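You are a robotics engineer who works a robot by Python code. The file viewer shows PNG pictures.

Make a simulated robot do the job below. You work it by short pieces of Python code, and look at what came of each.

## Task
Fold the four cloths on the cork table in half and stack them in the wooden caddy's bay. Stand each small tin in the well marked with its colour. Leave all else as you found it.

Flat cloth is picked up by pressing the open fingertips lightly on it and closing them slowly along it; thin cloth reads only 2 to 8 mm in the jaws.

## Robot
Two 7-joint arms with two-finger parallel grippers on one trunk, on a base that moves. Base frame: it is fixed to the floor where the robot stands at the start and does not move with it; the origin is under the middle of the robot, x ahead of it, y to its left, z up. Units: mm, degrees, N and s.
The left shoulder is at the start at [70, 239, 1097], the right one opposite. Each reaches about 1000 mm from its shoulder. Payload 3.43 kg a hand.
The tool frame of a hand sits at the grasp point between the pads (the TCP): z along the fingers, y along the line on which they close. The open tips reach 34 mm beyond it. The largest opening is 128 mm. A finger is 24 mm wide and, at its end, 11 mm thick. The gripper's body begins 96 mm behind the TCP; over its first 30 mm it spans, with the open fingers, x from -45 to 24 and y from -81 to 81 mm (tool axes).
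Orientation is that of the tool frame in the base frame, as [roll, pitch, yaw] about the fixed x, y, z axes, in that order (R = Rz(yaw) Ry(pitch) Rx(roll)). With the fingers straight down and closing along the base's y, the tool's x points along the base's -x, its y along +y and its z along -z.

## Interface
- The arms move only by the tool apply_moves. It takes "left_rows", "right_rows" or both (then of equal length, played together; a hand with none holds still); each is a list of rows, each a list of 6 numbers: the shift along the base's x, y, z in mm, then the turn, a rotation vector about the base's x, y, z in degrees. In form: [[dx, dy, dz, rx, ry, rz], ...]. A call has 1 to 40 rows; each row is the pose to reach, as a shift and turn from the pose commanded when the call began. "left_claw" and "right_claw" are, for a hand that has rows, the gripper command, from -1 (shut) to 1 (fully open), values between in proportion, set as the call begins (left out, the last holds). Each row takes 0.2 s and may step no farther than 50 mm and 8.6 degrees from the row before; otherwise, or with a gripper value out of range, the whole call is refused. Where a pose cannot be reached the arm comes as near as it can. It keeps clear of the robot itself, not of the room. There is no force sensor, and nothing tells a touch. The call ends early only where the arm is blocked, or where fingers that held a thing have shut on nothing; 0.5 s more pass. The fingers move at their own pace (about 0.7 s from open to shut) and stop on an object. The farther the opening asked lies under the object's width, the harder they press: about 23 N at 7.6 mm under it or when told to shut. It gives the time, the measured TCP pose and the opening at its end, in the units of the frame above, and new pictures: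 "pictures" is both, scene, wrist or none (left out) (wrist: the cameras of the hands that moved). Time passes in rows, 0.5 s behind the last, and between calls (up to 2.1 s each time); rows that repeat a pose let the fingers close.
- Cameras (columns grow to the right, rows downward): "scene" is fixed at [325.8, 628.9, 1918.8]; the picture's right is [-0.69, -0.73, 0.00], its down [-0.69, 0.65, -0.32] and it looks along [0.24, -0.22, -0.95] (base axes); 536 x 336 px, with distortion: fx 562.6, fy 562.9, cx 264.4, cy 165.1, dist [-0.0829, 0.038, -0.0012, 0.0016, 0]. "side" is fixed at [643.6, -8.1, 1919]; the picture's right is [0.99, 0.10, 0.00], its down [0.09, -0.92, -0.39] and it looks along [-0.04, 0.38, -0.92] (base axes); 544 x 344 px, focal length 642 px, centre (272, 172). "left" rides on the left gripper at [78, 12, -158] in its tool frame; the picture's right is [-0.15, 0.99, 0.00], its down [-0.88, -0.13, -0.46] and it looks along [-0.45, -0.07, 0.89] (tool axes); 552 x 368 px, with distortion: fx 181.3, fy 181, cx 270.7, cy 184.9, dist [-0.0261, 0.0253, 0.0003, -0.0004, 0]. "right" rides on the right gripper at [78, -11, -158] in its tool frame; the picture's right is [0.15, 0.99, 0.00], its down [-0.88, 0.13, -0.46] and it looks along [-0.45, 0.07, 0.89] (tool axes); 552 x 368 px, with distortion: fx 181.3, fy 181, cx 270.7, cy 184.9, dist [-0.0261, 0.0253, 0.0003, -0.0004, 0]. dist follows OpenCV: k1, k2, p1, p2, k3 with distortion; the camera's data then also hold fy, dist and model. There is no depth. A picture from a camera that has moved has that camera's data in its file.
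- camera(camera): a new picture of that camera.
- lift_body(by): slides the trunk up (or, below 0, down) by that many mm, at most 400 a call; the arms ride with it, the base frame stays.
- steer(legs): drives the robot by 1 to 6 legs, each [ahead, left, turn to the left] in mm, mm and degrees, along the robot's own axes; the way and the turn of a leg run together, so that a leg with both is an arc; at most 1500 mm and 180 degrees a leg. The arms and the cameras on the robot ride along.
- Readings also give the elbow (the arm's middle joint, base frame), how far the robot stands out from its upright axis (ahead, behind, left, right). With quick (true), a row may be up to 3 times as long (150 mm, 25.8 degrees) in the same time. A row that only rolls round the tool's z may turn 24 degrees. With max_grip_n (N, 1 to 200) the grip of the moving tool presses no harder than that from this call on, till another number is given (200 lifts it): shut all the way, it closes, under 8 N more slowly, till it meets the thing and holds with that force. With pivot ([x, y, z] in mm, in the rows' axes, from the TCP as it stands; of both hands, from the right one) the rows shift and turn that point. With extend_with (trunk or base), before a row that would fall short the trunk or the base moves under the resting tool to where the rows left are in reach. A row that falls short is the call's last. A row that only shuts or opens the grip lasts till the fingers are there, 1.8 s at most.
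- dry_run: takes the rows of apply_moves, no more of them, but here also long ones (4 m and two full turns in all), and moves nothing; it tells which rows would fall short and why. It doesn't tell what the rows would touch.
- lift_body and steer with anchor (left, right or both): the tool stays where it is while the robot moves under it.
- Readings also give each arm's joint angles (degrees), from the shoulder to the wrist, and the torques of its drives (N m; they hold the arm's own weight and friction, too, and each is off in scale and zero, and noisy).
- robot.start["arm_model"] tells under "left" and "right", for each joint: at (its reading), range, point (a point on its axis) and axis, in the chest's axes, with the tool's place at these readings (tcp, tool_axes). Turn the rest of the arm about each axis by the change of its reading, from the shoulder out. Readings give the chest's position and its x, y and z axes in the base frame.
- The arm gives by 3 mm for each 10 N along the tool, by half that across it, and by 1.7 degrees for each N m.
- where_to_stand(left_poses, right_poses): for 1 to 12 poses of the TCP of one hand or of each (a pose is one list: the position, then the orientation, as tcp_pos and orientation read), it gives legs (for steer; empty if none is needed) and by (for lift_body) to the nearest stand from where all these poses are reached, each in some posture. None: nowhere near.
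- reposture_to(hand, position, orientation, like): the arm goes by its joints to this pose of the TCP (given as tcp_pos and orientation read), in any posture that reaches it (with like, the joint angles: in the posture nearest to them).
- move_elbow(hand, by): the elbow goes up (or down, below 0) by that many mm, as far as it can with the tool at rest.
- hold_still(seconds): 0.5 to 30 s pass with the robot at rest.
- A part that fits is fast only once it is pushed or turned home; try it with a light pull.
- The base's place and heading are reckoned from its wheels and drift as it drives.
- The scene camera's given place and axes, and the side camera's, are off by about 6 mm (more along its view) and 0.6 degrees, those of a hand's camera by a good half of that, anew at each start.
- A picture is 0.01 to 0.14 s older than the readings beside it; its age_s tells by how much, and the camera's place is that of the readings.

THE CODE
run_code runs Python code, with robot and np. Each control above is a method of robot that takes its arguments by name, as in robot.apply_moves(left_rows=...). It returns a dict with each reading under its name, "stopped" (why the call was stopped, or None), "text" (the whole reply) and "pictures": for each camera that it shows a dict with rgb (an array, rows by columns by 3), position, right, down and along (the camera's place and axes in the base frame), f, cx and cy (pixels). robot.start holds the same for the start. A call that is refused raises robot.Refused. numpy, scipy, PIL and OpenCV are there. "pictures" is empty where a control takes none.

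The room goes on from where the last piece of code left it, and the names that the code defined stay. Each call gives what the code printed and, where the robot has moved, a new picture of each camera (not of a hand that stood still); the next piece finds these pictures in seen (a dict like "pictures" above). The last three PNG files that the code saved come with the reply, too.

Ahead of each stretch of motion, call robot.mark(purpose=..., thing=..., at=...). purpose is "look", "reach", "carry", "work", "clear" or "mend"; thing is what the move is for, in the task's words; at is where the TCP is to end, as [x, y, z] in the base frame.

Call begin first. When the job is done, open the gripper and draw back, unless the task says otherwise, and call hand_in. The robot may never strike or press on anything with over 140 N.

Request:
begin()

```text
The code runs in /workdir/runs/start0.
time: 0.0
left_tcp_pos: [342.2, 465.4, 962.0]
left_orientation: [-180.0, 0.0, -179.8]
left_width: 128.2
left_joint angles: [-4.8, 86.1, 28.5, 134.8, 104.2, -109.4, 46.3]
left_joint torques: [7.31, 25.99, 7.24, -0.86, -0.07, 0.13, 0.04]
left_elbow: [97.0, 668.0, 1081.0]
right_tcp_pos: [591.8, 111.7, 949.8]
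right_orientation: [-179.9, 0.0, -179.9]
right_width: 128.2
right_joint angles: [95.6, 0.8, -83.5, 79.9, 94.2, -97.4, 79.6]
right_joint torques: [27.47, -1.63, 11.05, 3.22, -0.04, -0.37, 0.48]
right_elbow: [496.0, -213.0, 1142.0]
trunk travel left (down, up): [-577.0, 363.0]
robot x, y, heading: [2.3, 2.3, 0.0]
stands out: [640.0, 300.0, 750.0, 300.0]
chest position: [3.6, 2.5, 1096.5]
chest axes: [[1.0, 0.0, -0.0033], [0.0, 1.0, -0.0023], [0.0033, 0.0023, 1.0]]
at 0 s; pictures: scene, right, left, side
```

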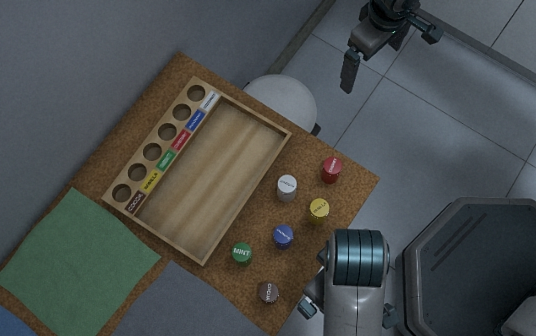

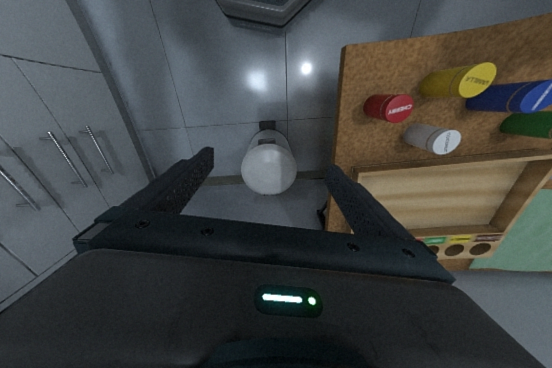

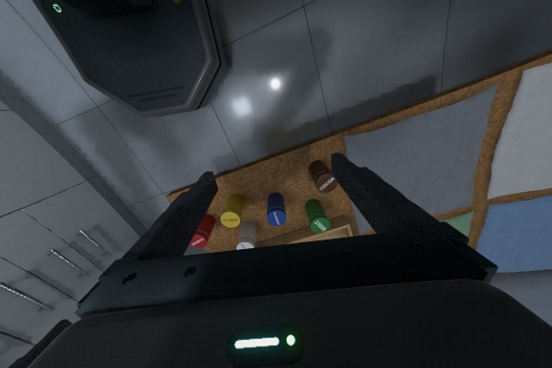

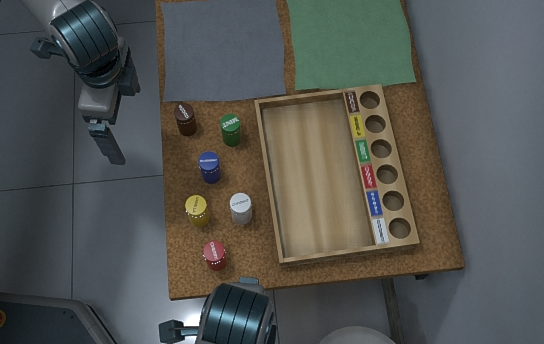

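```python
import numpy as np, cv2, json
from PIL import Image
s=robot.start
print(s.keys())
for k,v in s['pictures'].items():
    print(k,{a:(b if a!='rgb' else b.shape) for a,b in v.items()})
print(s['arm_model'])
print(s['text'])
def save(p,name,sc=3,crop=None):
    im=p['rgb'] if isinstance(p,dict) else p
    if crop: im=im[crop[1]:crop[3],crop[0]:crop[2]]
    Image.fromarray(cv2.resize(im,None,fx=sc,fy=sc,interpolation=cv2.INTER_CUBIC)).save(name)
save(s['pictures']['scene'],'scene.png')
save(s['pictures']['side'],'side.png')
save(s['pictures']['left'],'left.png')
```

```text
dict_keys(['stopped', 'text', 'time', 'left_tcp_pos', 'left_orientation', 'left_width', 'left_joint angles', 'left_joint torques', 'left_elbow', 'right_tcp_pos', 'right_orientation', 'right_width', 'right_joint angles', 'right_joint torques', 'right_elbow', 'trunk travel left (down, up)', 'robot x, y, heading', 'stands out', 'chest position', 'chest axes', 'pictures', 'arm_model'])
scene {'position': array([ 325.8,  628.9, 1918.8]), 'right': array([-0.6881, -0.7256,  0.    ]), 'down': array([-0.6864,  0.651 , -0.3242]), 'along': array([ 0.2352, -0.2231, -0.946 ]), 'f': 562.6, 'cx': 264.4, 'cy': 165.1, 'fy': 562.9, 'dist': array([-0.0829,  0.038 , -0.0012,  0.0016,  0.    ]), 'model': 'radial', 'age_s': 0.103, 'rgb': (336, 536, 3)}
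right {'position': array([ 513.9,  100. , 1108.8]), 'right': array([-0.1488,  0.9888, -0.003 ]), 'down': array([0.8805, 0.1338, 0.4548]), 'along': array([ 0.4501,  0.0649, -0.8906]), 'f': 181.3, 'cx': 270.7, 'cy': 184.9, 'fy': 181.0, 'dist': array([-0.0261,  0.0253,  0.0003, -0.0004,  0.    ]), 'model': 'radial', 'age_s': 0.026, 'rgb': (368, 552, 3)}
left {'position': array([ 265.3,  475.2, 1119.9]), 'right': array([ 0.1425,  0.9898, -0.0014]), 'down': array([ 0.8815, -0.1263,  0.4549]), 'along': array([ 0.4501, -0.066 , -0.8906]), 'f': 181.3, 'cx': 270.7, 'cy': 184.9, 'fy': 181.0, 'dist': array([-0.0261,  0.0253,  0.0003, -0.0004,  0.    ]), 'model': 'radial', 'age_s': 0.042, 'rgb': (368, 552, 3)}
side {'position': array([ 643.6,   -8.1, 1919. ]), 'right': array([0.9948, 0.1019, 0.    ]), 'down': array([ 0.094 , -0.9178, -0.3858]), 'along': array([-0.0393,  0.3838, -0.9226]), 'f': 641.9, 'cx': 272.0, 'cy': 172.0, 'age_s': 0.106, 'rgb': (344, 544, 3)}
{'left': {'at': [-4.79, 86.13, 28.52, 134.85, 104.2, -109.37, 46.27], 'range': [[-66.0, 170.0], [-23.0, 147.0], [-147.0, 147.0], [2.0, 144.0], [-164.0, 164.0], [-115.0, 115.0], [-172.0, 172.0]], 'point': [[66.3, 160.7, 1.0], [66.3, 236.9, 1.1], [65.6, 365.1, -7.2], [93.9, 665.4, -13.5], [185.0, 615.8, 30.1], [334.2, 459.8, 106.3], [334.5, 460.1, 51.3]], 'axis': [[0.0, -1.0, -0.0023], [0.9968, 0.0002, -0.0801], [0.0054, -0.9979, 0.065], [0.4057, -0.0572, -0.9122], [-0.6518, 0.6815, -0.3326], [-0.7207, -0.6932, -0.0081], [-0.0065, -0.0049, 1.0]], 'slides': [False, False, False, False, False, False, False], 'tcp': [335.7, 461.0, -129.7], 'tool_axes': [[-1.0, -0.0027, -0.0065], [-0.0027, 1.0, 0.0048], [0.0065, 0.0049, -1.0]]}, 'right': {'at': [95.6, 0.8, -83.48, 79.94, 94.19, -97.37, 79.65], 'range': [[-66.0, 170.0], [-23.0, 147.0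], [-147.0, 147.0], [2.0, 144.0], [-164.0, 164.0], [-115.0, 115.0], [-172.0, 172.0]], 'point': [[66.3, -165.8, 0.2], [66.3, -242.0, 0.0], [194.2, -243.8, 13.0], [492.6, -215.6, 47.0], [543.5, -116.7, 63.8], [583.8, 106.6, 94.2], [584.2, 106.8, 39.2]], 'axis': [[0.0, -1.0, -0.0023], [0.1008, 0.0023, -0.9949], [0.9948, -0.0141, 0.1008], [-0.1018, -0.1158, 0.9881], [0.176, 0.9754, 0.1324], [0.9839, -0.1784, 0.0066], [0.0072, 0.003, -1.0]], 'slides': [False, False, False, False, False, False, False], 'tcp': [585.5, 107.3, -141.8], 'tool_axes': [[-1.0, -0.0013, -0.0072], [-0.0013, 1.0, 0.003], [0.0072, 0.003, -1.0]]}}
time: 0.0
left_tcp_pos: [342.2, 465.4, 962.0]
left_orientation: [-180.0, 0.0, -179.8]
left_width: 128.2
left_joint angles: [-4.8, 86.1, 28.5, 134.8, 104.2, -109.4, 46.3]
left_joint torques: [7.31, 25.99, 7.24, -0.86, -0.07, 0.13, 0.04]
left_elbow: [97.0, 668.0, 1081.0]
right_tcp_pos: [591.8, 111.7, 949.8]
right_orientation: [-179.9, 0.0, -179.9]
right_width: 128.2
right_joint angles: [95.6, 0.8, -83.5, 79.9, 94.2, -97.4, 79.6]
right_joint torques: [27.47, -1.63, 11.05, 3.22, -0.04, -0.37, 0.48]
right_elbow: [496.0, -213.0, 1142.0]
trunk travel left (down, up): [-577.0, 363.0]
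robot x, y, heading: [2.3, 2.3, 0.0]
stands out: [640.0, 300.0, 750.0, 300.0]
chest position: [3.6, 2.5, 1096.5]
chest axes: [[1.0, 0.0, -0.0033], [0.0, 1.0, -0.0023], [0.0033, 0.0023, 1.0]]
at 0 s; pictures: scene.png, side.png, left.png
```

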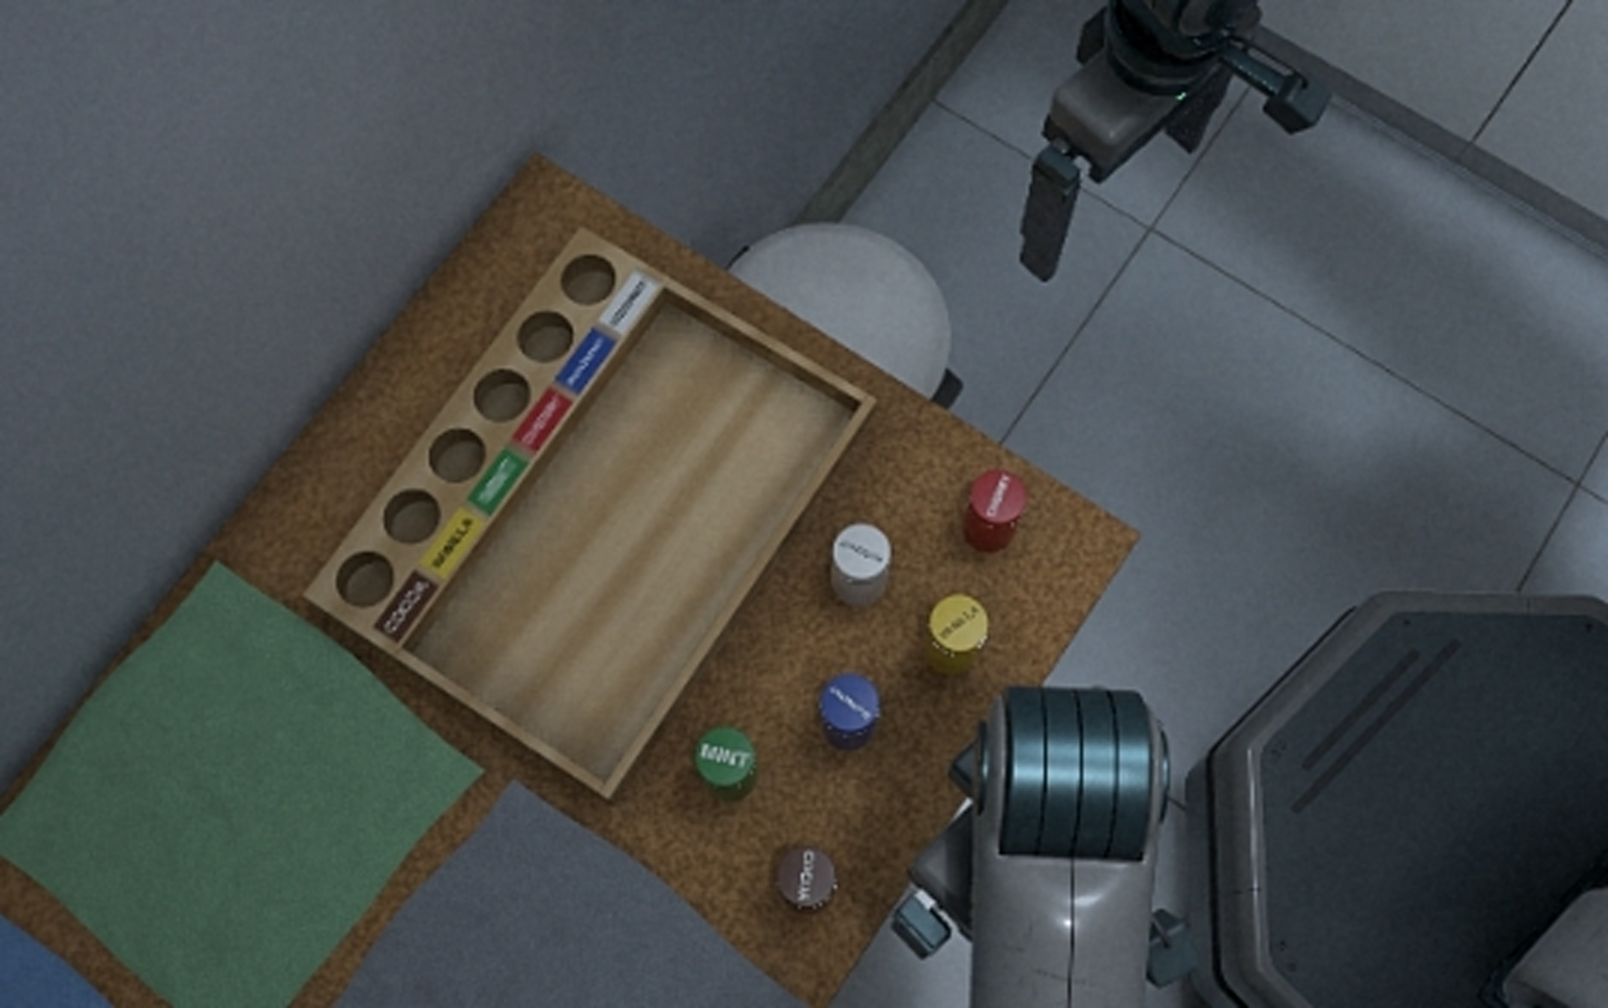

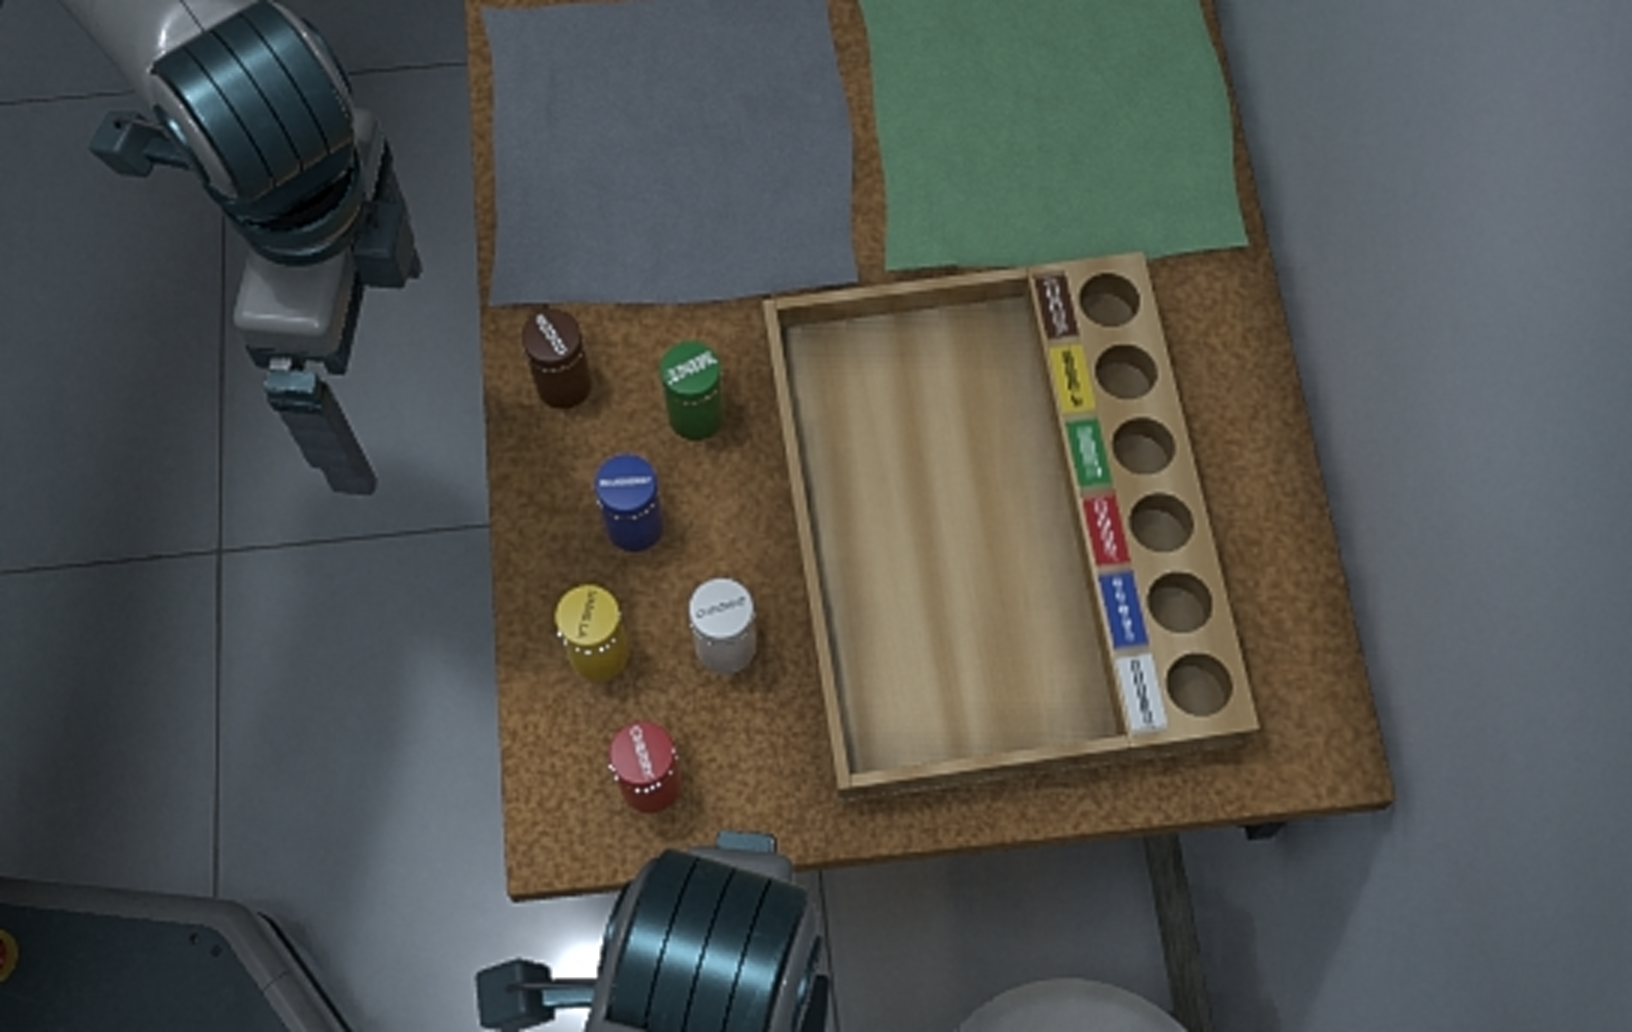

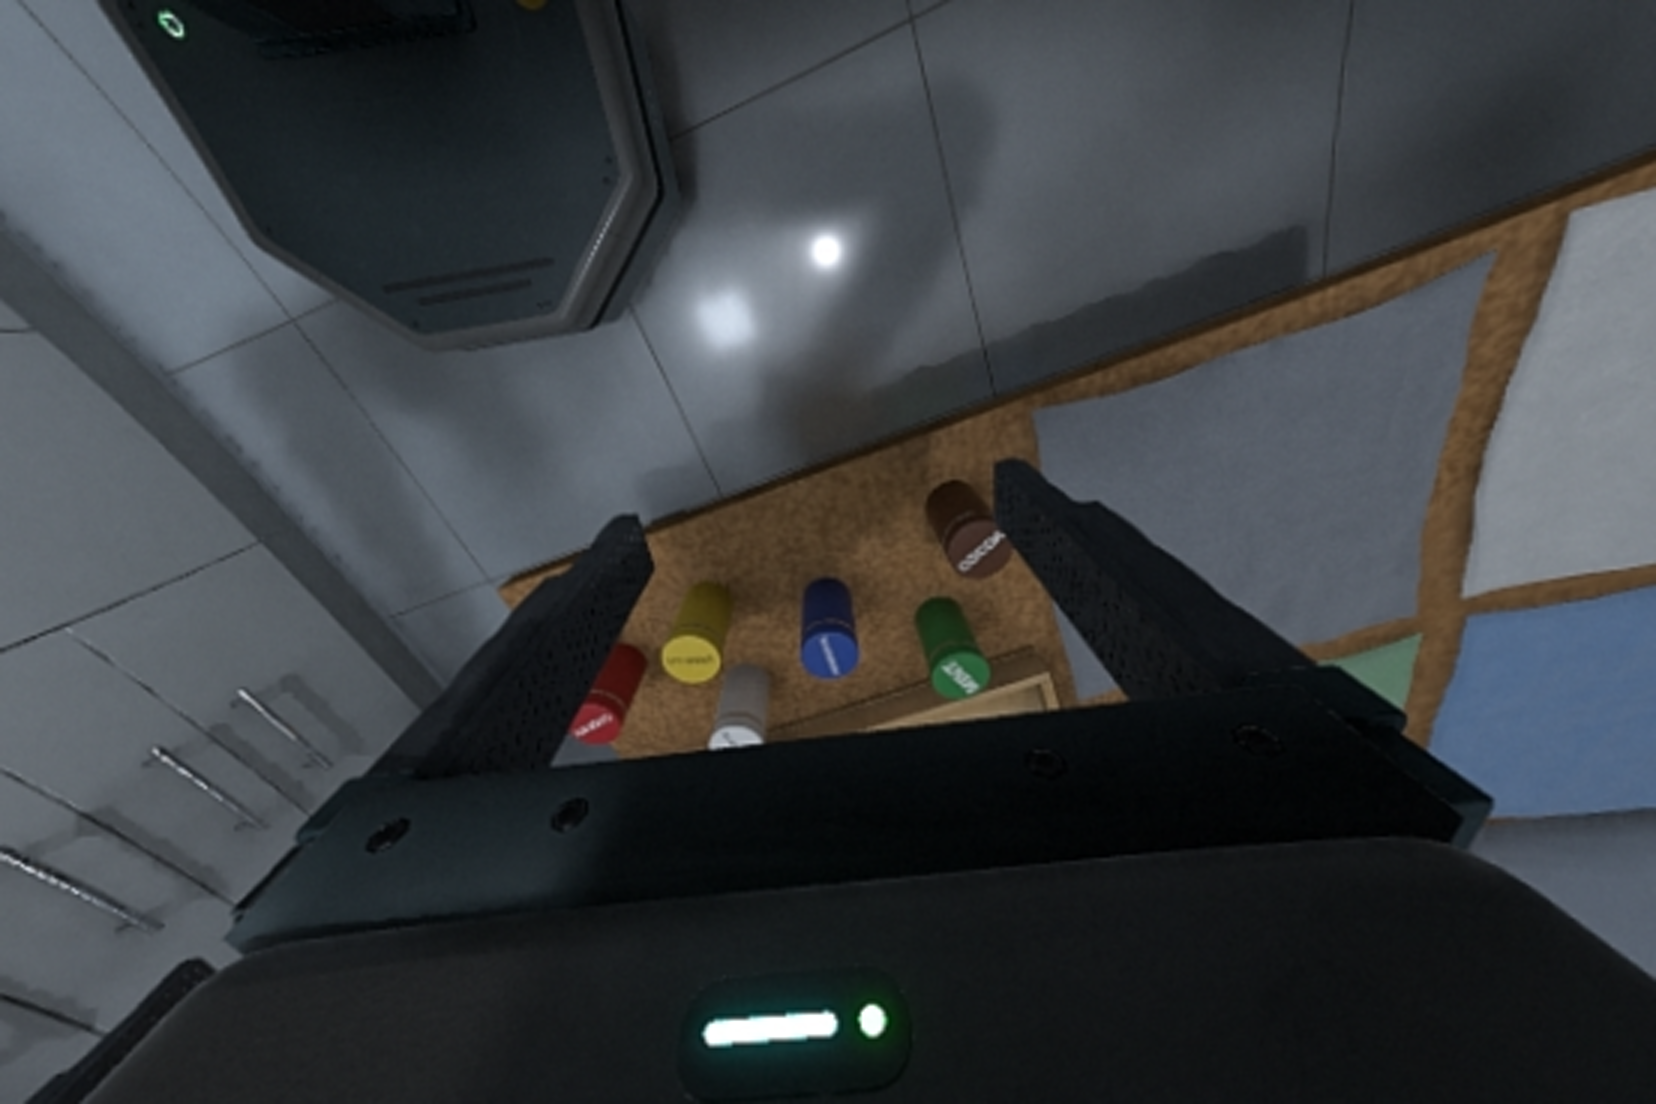

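```python
P0=dict(robot.start['pictures'])
def KD(p):
    K=np.array([[p['f'],0,p['cx']],[0,p.get('fy',p['f']),p['cy']],[0,0,1.]])
    return K,np.array(p.get('dist',np.zeros(5)),float)
def Rm(p): return np.array([p['right'],p['down'],p['along']],float)
def ray(p,uv):
    K,D=KD(p)
    n=cv2.undistortPointsIter(np.array([[uv]],float),K,D,None,None,(3,100,1e-9))[0,0]
    d=Rm(p).T@np.array([n[0],n[1],1]); return np.array(p['position'],float),d/np.linalg.norm(d)
def atz(p,uv,z):
    o,d=ray(p,uv); return o+d*(z-o[2])/d[2]
def proj(p,X):
    K,D=KD(p); X=np.atleast_2d(np.array(X,float))
    c=(X-p['position'])@Rm(p).T
    return cv2.projectPoints(c,np.zeros(3),np.zeros(3),K,D)[0].reshape(-1,2)
def tri(obs):
    A=np.zeros((3,3));b=np.zeros(3);R=[]
    for p,uv in obs:
        o,d=ray(p,uv);M=np.eye(3)-np.outer(d,d);A+=M;b+=M@o;R.append((o,M))
    X=np.linalg.solve(A,b)
    return X,[round(float(np.linalg.norm(M@(X-o))),1) for o,M in R]
def u3(u,v,sc=3): return ((u+.5)/sc-.5,(v+.5)/sc-.5)
np.set_printoptions(precision=1,suppress=True,linewidth=160)
sc,sd,lf,rt=P0['scene'],P0['side'],P0['left'],P0['right']
F={'tab_nr':[(sc,(1140,534)),(sd,(510,894)),(lf,(499,588))],
'tab_fr':[(sc,(537,152)),(sd,(1392,799))],
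'cad_nr':[(sc,(877,401)),(sd,(838,788))],
'cad_nl':[(sc,(610,798)),(sd,(764,299)),(lf,(1049,673))],
'cad_fl':[(sc,(304,596)),(sd,(1143,254))],
'cad_fr':[(sc,(582,227)),(sd,(1258,728))],
'red':[(sc,(998,494)),(sd,(643,752)),(lf,(594,722))],
'white':[(sc,(861,551)),(sd,(721,608))],
'yellow':[(sc,(958,622)),(sd,(588,614)),(lf,(692,660))],
'blue':[(sc,(850,701)),(sd,(626,483)),(lf,(829,655))],
'green':[(sc,(725,756)),(sd,(690,368)),(lf,(960,675))],
'brown':[(sc,(806,877)),(sd,(551,336)),(lf,(979,549))],
'w_brown':[(sc,(364,579)),(sd,(1109,299))],
'w_yel':[(sc,(412,516)),(sd,(1126,371))],
'w_green':[(sc,(457,455)),(sd,(1143,446))],
'w_red':[(sc,(501,395)),(sd,(1161,523))],
'w_blue':[(sc,(545,336)),(sd,(1180,603))],
'w_white':[(sc,(588,279)),(sd,(1199,685))],
'green_nr':[(sc,(485,771)),(sd,(887,270))],
'green_fr':[(sc,(217,561)),(sd,(1247,245))],
'gray_fr':[(sc,(514,780)),(sd,(857,281)),(lf,(1079,699))],
'gray_nr':[(sd,(491,304)),(lf,(1033,410))],
'gray_nl':[(sd,(483,8)),(lf,(1496,250))],
}
T={}
for k,o in F.items():
    X,r=tri([(p,u3(*uv)) for p,uv in o]);T[k]=X;print(k,X,r)
save(rt,'right.png')
```

```text
tab_nr [431.2 206.  769.8] [13.3, 6.1, 7.4]
tab_fr [953.4 313.8 782.6] [5.6, 5.6]
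cad_nr [619.7 278.8 810.3] [7.4, 7.4]
cad_nl [539.5 603.4 809.8] [7.6, 6.6, 3.7]
cad_fl [788.2 663.7 803.6] [5.1, 5.1]
cad_fr [865.5 339.8 814.2] [6.2, 6.2]
red [508.  281.9 842.6] [11.1, 5.1, 6.8]
white [540.9 372.3 843.2] [6.8, 6.8]
yellow [463.9 363.2 844.1] [10.1, 5.2, 6.2]
blue [473.9 450.1 843.2] [8.6, 5.6, 4.9]
green [502.6 532.3 843. ] [7.4, 5.8, 4.0]
brown [412.3 546.2 842.5] [7.8, 5.9, 3.2]
w_brown [767.  625.4 807.5] [4.7, 4.7]
w_yel [779.4 572.3 809.2] [5.4, 5.4]
w_green [792.4 520.3 809.1] [5.2, 5.2]
w_red [805.4 468.3 809.8] [5.2, 5.2]
w_blue [818.4 415.9 810.9] [5.4, 5.4]
w_white [830.8 363.9 812.3] [5.7, 5.7]
green_nr [618.1 651.4 773.2] [6.4, 6.4]
green_fr [862.4 694.2 777. ] [4.7, 4.7]
gray_fr [598.4 642.  778.2] [6.8, 5.9, 4.5]
gray_nr [358.7 603.3 769.6] [0.1, 0.1]
gray_nl [310.  849.  765.3] [1.2, 1.2]
at 0 s; pictures: right.png
```

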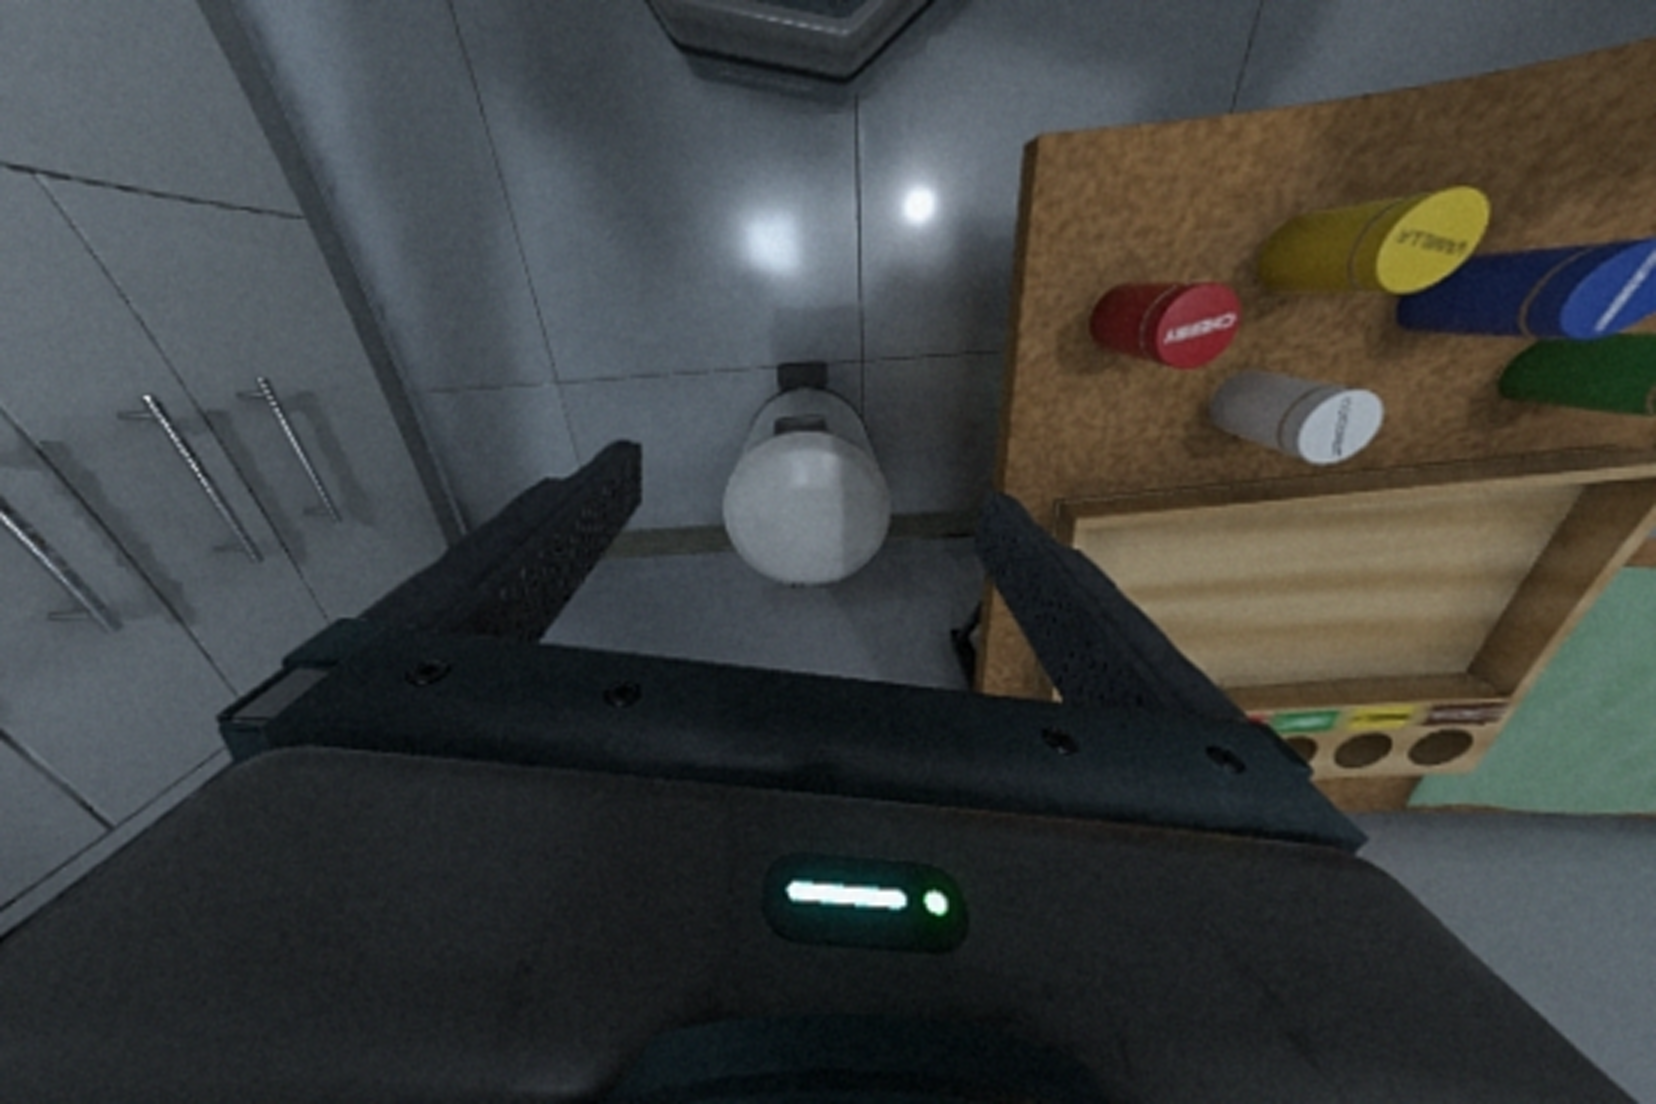

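```python
from scipy.optimize import least_squares
from scipy.spatial.transform import Rotation as Ro
F['tab_nr'].append((rt,(1039,138)))
F['cad_nr'].append((rt,(1071,502)))
F['red'].append((rt,(1198,325)));F['white'].append((rt,(1340,426)));F['yellow'].append((rt,(1433,240)))
F['w_brown'].append((rt,(1440,746)));F['w_yel'].append((rt,(1363,749)))
F['green_fr'].append((rt,(1407,804)))
F['green_nl']=[(lf,(1421,633))]
del F['green_nl']
cams={'scene':sc,'side':sd,'left':lf,'right':rt}
def cname(p): return [k for k,v in cams.items() if v is p][0]
def adj(p,x):
    q=dict(p);R=Ro.from_rotvec(np.radians(x[3:6])).as_matrix()
    q['position']=np.array(p['position'])+x[:3]
    for k in('right','down','along'): q[k]=R@np.array(p[k])
    return q
def grp(k):
    if k.startswith('tab') or k.startswith('gray_') or k.startswith('green_'): return 0
    if k.startswith('cad') or k.startswith('w_'): return 1
    return 2
keys=list(F);cn=list(cams)
def unpack(x):
    C={n:adj(cams[n],x[6*i:6*i+6]) for i,n in enumerate(cn)}
    Z=x[24:27];X={k:np.array([x[27+2*i],x[28+2*i],Z[grp(k)]+(1.5 if k[:4] in('gray','gree') and '_' in k else 0)]) for i,k in enumerate(keys)}
    return C,Z,X
def res(x):
    C,Z,X=unpack(x);r=[]
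    for i,n in enumerate(cn):
        s_=(4,0.4) if n in('scene','side') else (2.2,0.22)
        r+=list(x[6*i:6*i+3]/s_[0])+list(x[6*i+3:6*i+6]/s_[1])
    for k in keys:
        for p,uv in F[k]:
            r+=list((proj(C[cname(p)],X[k])[0]-u3(*uv))/0.5)
    return np.array(r)
x0=np.r_[np.zeros(24),770,810,843,np.concatenate([T[k][:2] for k in keys])]
o=least_squares(res,x0,loss='soft_l1')
C,Z,X=unpack(o.x)
np.set_printoptions(precision=2)
print(o.x[:24].reshape(4,6),Z,np.sqrt(np.diag(np.linalg.inv(o.jac.T@o.jac)))[24:31])
print(np.abs(o.fun[24:]).max(),o.fun[24:].std())
np.set_printoptions(precision=1)
for k in keys: print(k,X[k])
CAL={n:o.x[6*i:6*i+6].copy() for i,n in enumerate(cn)}
def topdown(p,z,xr=(200,1050),yr=(150,1300),s=1.0,grid=50):
    # image up=+x, left=+y
    xs=np.arange(xr[1],xr[0],-1/s);ys=np.arange(yr[1],yr[0],-1/s)
    XX,YY=np.meshgrid(xs,ys,indexing='ij');Pn=np.c_[XX.ravel(),YY.ravel(),np.full(XX.size,z)]
    c=(Pn-p['position'])@Rm(p).T;K,D=KD(p)
    a=c[:,0]/c[:,2];b=c[:,1]/c[:,2];r2=a*a+b*b;k=1+D[0]*r2+D[1]*r2*r2+D[4]*r2**3
    u=K[0,0]*(a*k+2*D[2]*a*b+D[3]*(r2+2*a*a))+K[0,2];v=K[1,1]*(b*k+D[2]*(r2+2*b*b)+2*D[3]*a*b)+K[1,2]
    u[c[:,2]<=0]=-9
    im=cv2.remap(p['rgb'],u.reshape(XX.shape).astype('f4'),v.reshape(XX.shape).astype('f4'),cv2.INTER_CUBIC)
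    if grid:
        ov=im.copy()
        for x in range(int(np.ceil(xr[0]/grid))*grid,int(xr[1]),grid):
            r=int((xr[1]-x)*s);cv2.line(ov,(0,r),(im.shape[1],r),(255,255,255),1);cv2.putText(im,str(x),(2,r-2),0,.4,(255,255,0),1);cv2.putText(ov,str(x),(2,r-2),0,.4,(255,255,0),1)
        for y in range(int(np.ceil(yr[0]/grid))*grid,int(yr[1]),grid):
            r=int((yr[1]-y)*s);cv2.line(ov,(r,0),(r,im.shape[0]),(255,255,255),1);cv2.putText(im,str(y),(r+2,12),0,.4,(255,255,0),1);cv2.putText(ov,str(y),(r+2,12),0,.4,(255,255,0),1)
        im=cv2.addWeighted(im,.75,ov,.25,0)
    return im
for n in('scene','side','left'): Image.fromarray(topdown(C[n],Z[0],s=1.2)).save(n+'_td.png')
```

```text
[[ 2.52 -1.16 -8.74  0.36 -0.13  0.61]
 [-0.07 -0.35  5.42 -0.17  0.11  0.22]
 [-2.7  -0.14 -2.28 -0.21  0.77 -0.14]
 [ 1.24  0.61  2.71  0.05 -0.05 -0.12]] [761.83 794.84 833.24] [4.29 4.09 3.69 2.62 1.98 4.22 2.74]
8.580798679125905 0.9619898332444712
tab_nr [431.5 206.1 761.8]
tab_fr [962.1 321.4 761.8]
cad_nr [622.5 282.8 794.8]
cad_nl [540.1 608.7 794.8]
cad_fl [789.  671.7 794.8]
cad_fr [872.4 347.2 794.8]
red [507.7 283.1 833.2]
white [542.3 376.8 833.2]
yellow [463.3 364.7 833.2]
blue [473.5 452.3 833.2]
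green [502.1 535.4 833.2]
brown [411.  549.  833.2]
w_brown [768.9 633.8 794.8]
w_yel [782.  581.1 794.8]
w_green [795.5 528.6 794.8]
w_red [809.2 476.3 794.8]
w_blue [823.  423.5 794.8]
w_white [836.3 371.2 794.8]
green_nr [618.  658.3 763.3]
green_fr [864.9 704.6 763.3]
gray_fr [599.2 647.7 763.3]
gray_nr [352.  602.9 763.3]
gray_nl [303.  846.8 763.3]
at 0 s; pictures: scene_td.png, side_td.png, left_td.png
```

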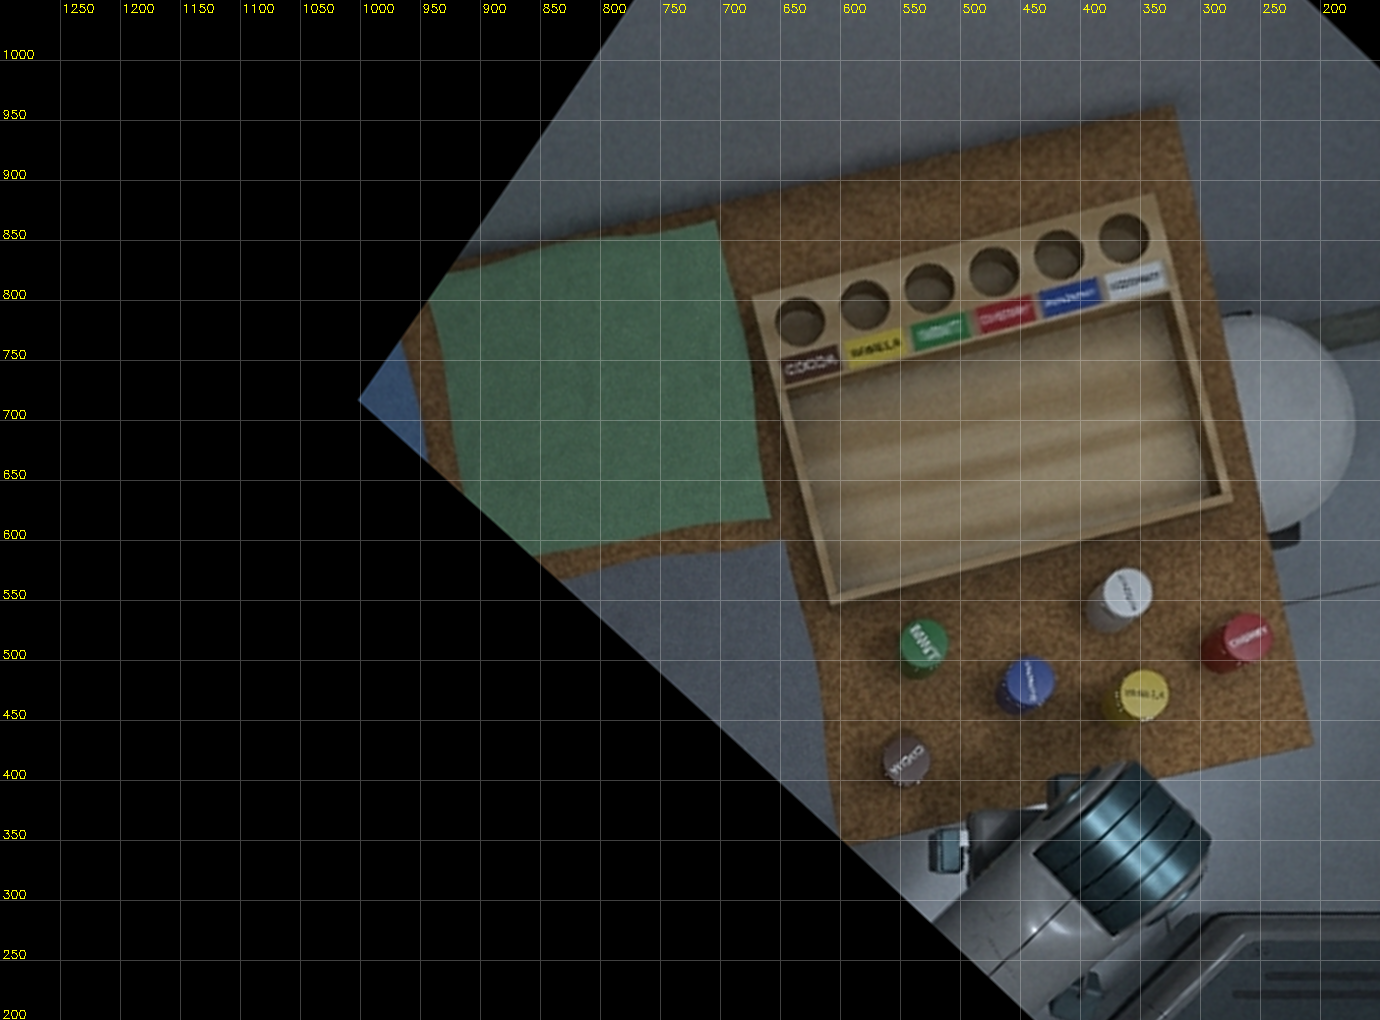

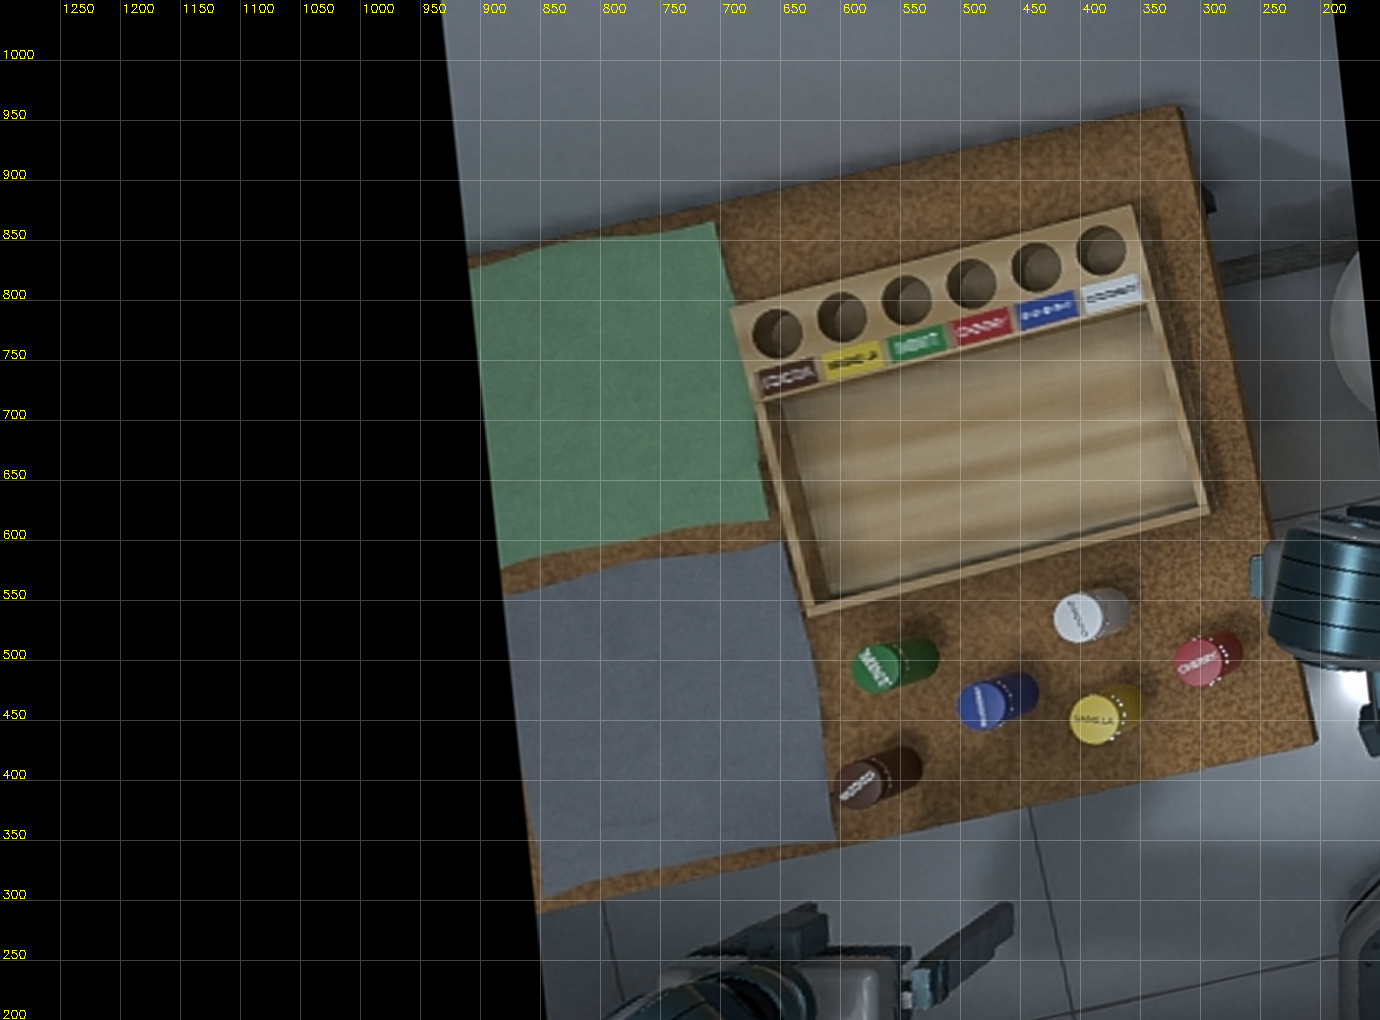

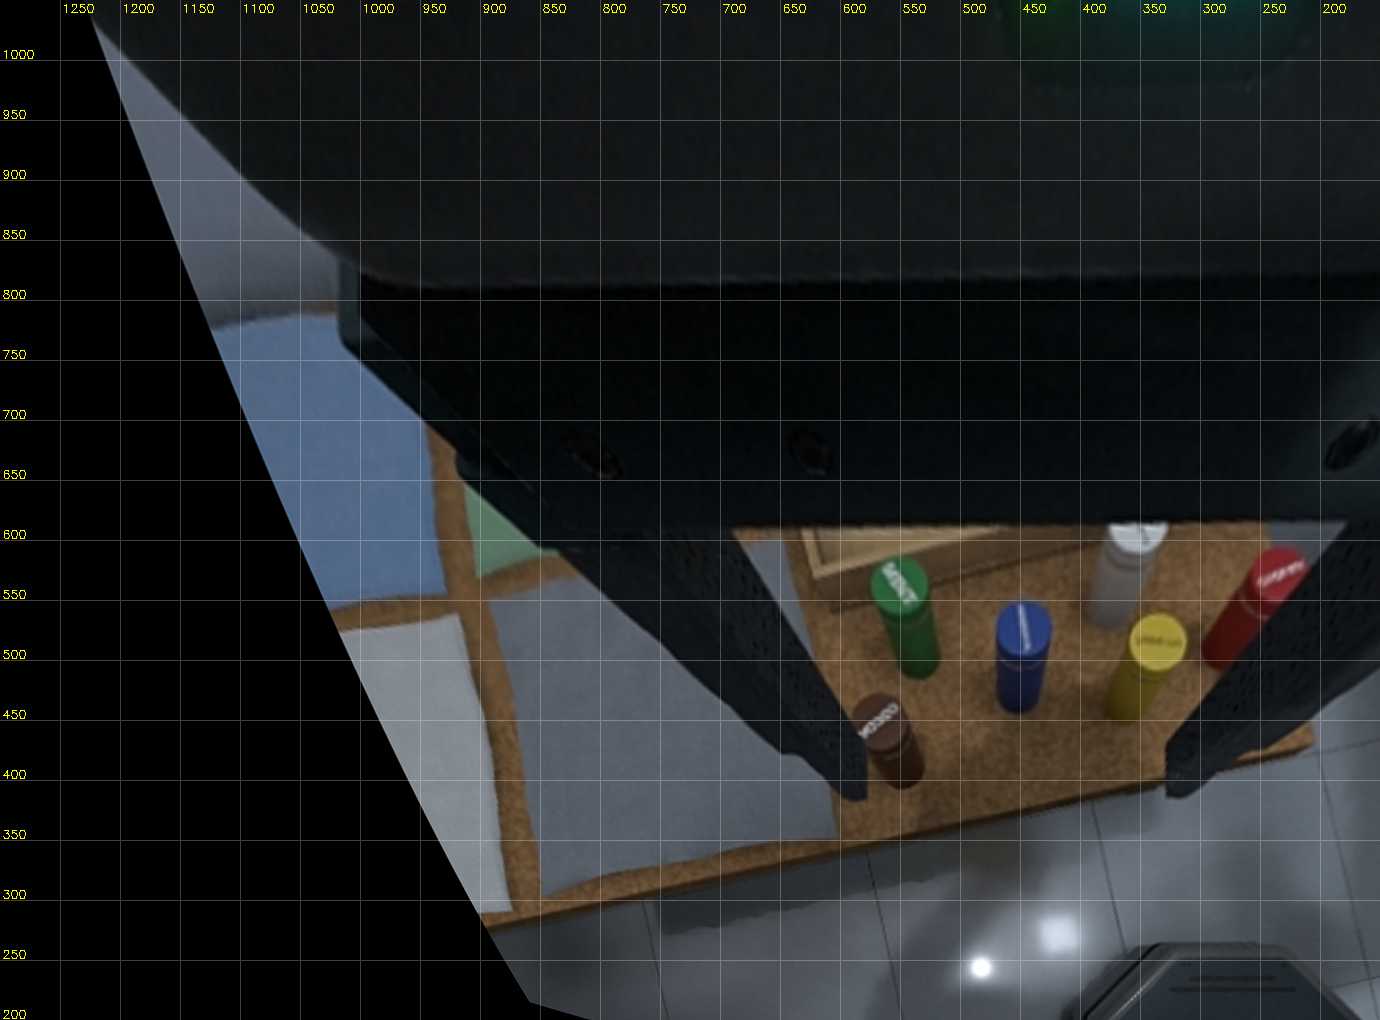

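```python
k=0
rr=o.fun[24:].reshape(-1,2)
for key in keys:
    for p,uv in F[key]:
        if np.abs(rr[k]).max()>2: print('outlier',key,cname(p),rr[k]*.5)
        k+=1
O=X['tab_nr'][:2].copy();th=np.radians(11.9);U=np.array([np.cos(th),np.sin(th)]);V=np.array([-np.sin(th),np.cos(th)])
def uv_(P): P=np.array(P,float);return np.array([(P[:2]-O)@U,(P[:2]-O)@V])
def xy_(u,v): return O+u*U+v*V
for key in keys: print(key,uv_(X[key]))
print('table edge',[uv_(atz(C['side'],u3(*q),762)) for q in[(510,894),(488,500),(468,10),(1392,799),(1215,5)]])
print('table edge',[uv_(atz(C['left'],u3(*q),762)) for q in[(700,514),(1000,408),(1300,293),(1640,166)]])
print('baseboard',[uv_(atz(C['side'],u3(*q),0)) for q in[(1146,845),(1180,1000)]],[uv_(atz(C['right'],u3(*q),0)) for q in[(620,532),(960,512)]])
print('base corner',tri([(C['scene'],u3(1214,757)),(C['left'],u3(558,305))]))
print('column',[atz(C['left'],u3(*q),z) for q in[(262,50),(472,28)] for z in(250,300,350)])
Image.fromarray(topdown(C['left'],0,xr=(-900,1200),yr=(-600,2000),s=.5,grid=200)).save('floor.png')
save(lf,'l2.png',5,(0,0,260,140))
```

```text
outlier tab_nr right [ 0.1 -1.4]
outlier cad_nr right [1.1 4.3]
tab_nr [0. 0.]
tab_fr [543.    3.4]
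cad_nr [202.6  35.7]
cad_nl [189.2 371.6]
cad_fl [445.8 381.9]
cad_fr [460.5  47.2]
red [90.4 59.7]
white [143.6 144.2]
yellow [ 63.8 148.6]
blue [ 91.9 232.2]
green [137.  307.7]
brown [ 50.6 339.8]
w_brown [418.3 348.9]
w_yel [420.3 294.7]
w_green [422.7 240.5]
w_red [425.3 186.5]
w_blue [427.8 132. ]
w_white [430.1  78.1]
green_nr [275.7 404. ]
green_fr [526.9 398.5]
gray_fr [255.1 397.6]
gray_nr [  3.9 404.7]
gray_nl [  6.4 653.4]
table edge [array([ 0. , -0.1]), array([ -3.8, 260.6]), array([ -4.1, 653.5]), array([542.8,   3.1]), array([541.8, 601.4])]
table edge [array([ -3.7, 171.3]), array([ -4.1, 384.7]), array([ -9.3, 562.3]), array([ -8.8, 701.7])]
baseboard [array([534.4, 150.2]), array([541.9,  -4.9])] [array([ 542. , -588.3]), array([538.7, 172.8])]
base corner (array([256.6, 209.2, 506.4]), [17.8, 17.8])
column [array([ -76.5, -147.7,  250. ]), array([ -56.9, -111.8,  300. ]), array([-37.4, -75.9, 350. ]), array([-70.6, 105. , 250. ]), array([-51.4, 126.4, 300. ]), array([-32.2, 147.7, 350. ])]
at 0 s; pictures: floor.png, l2.png
```

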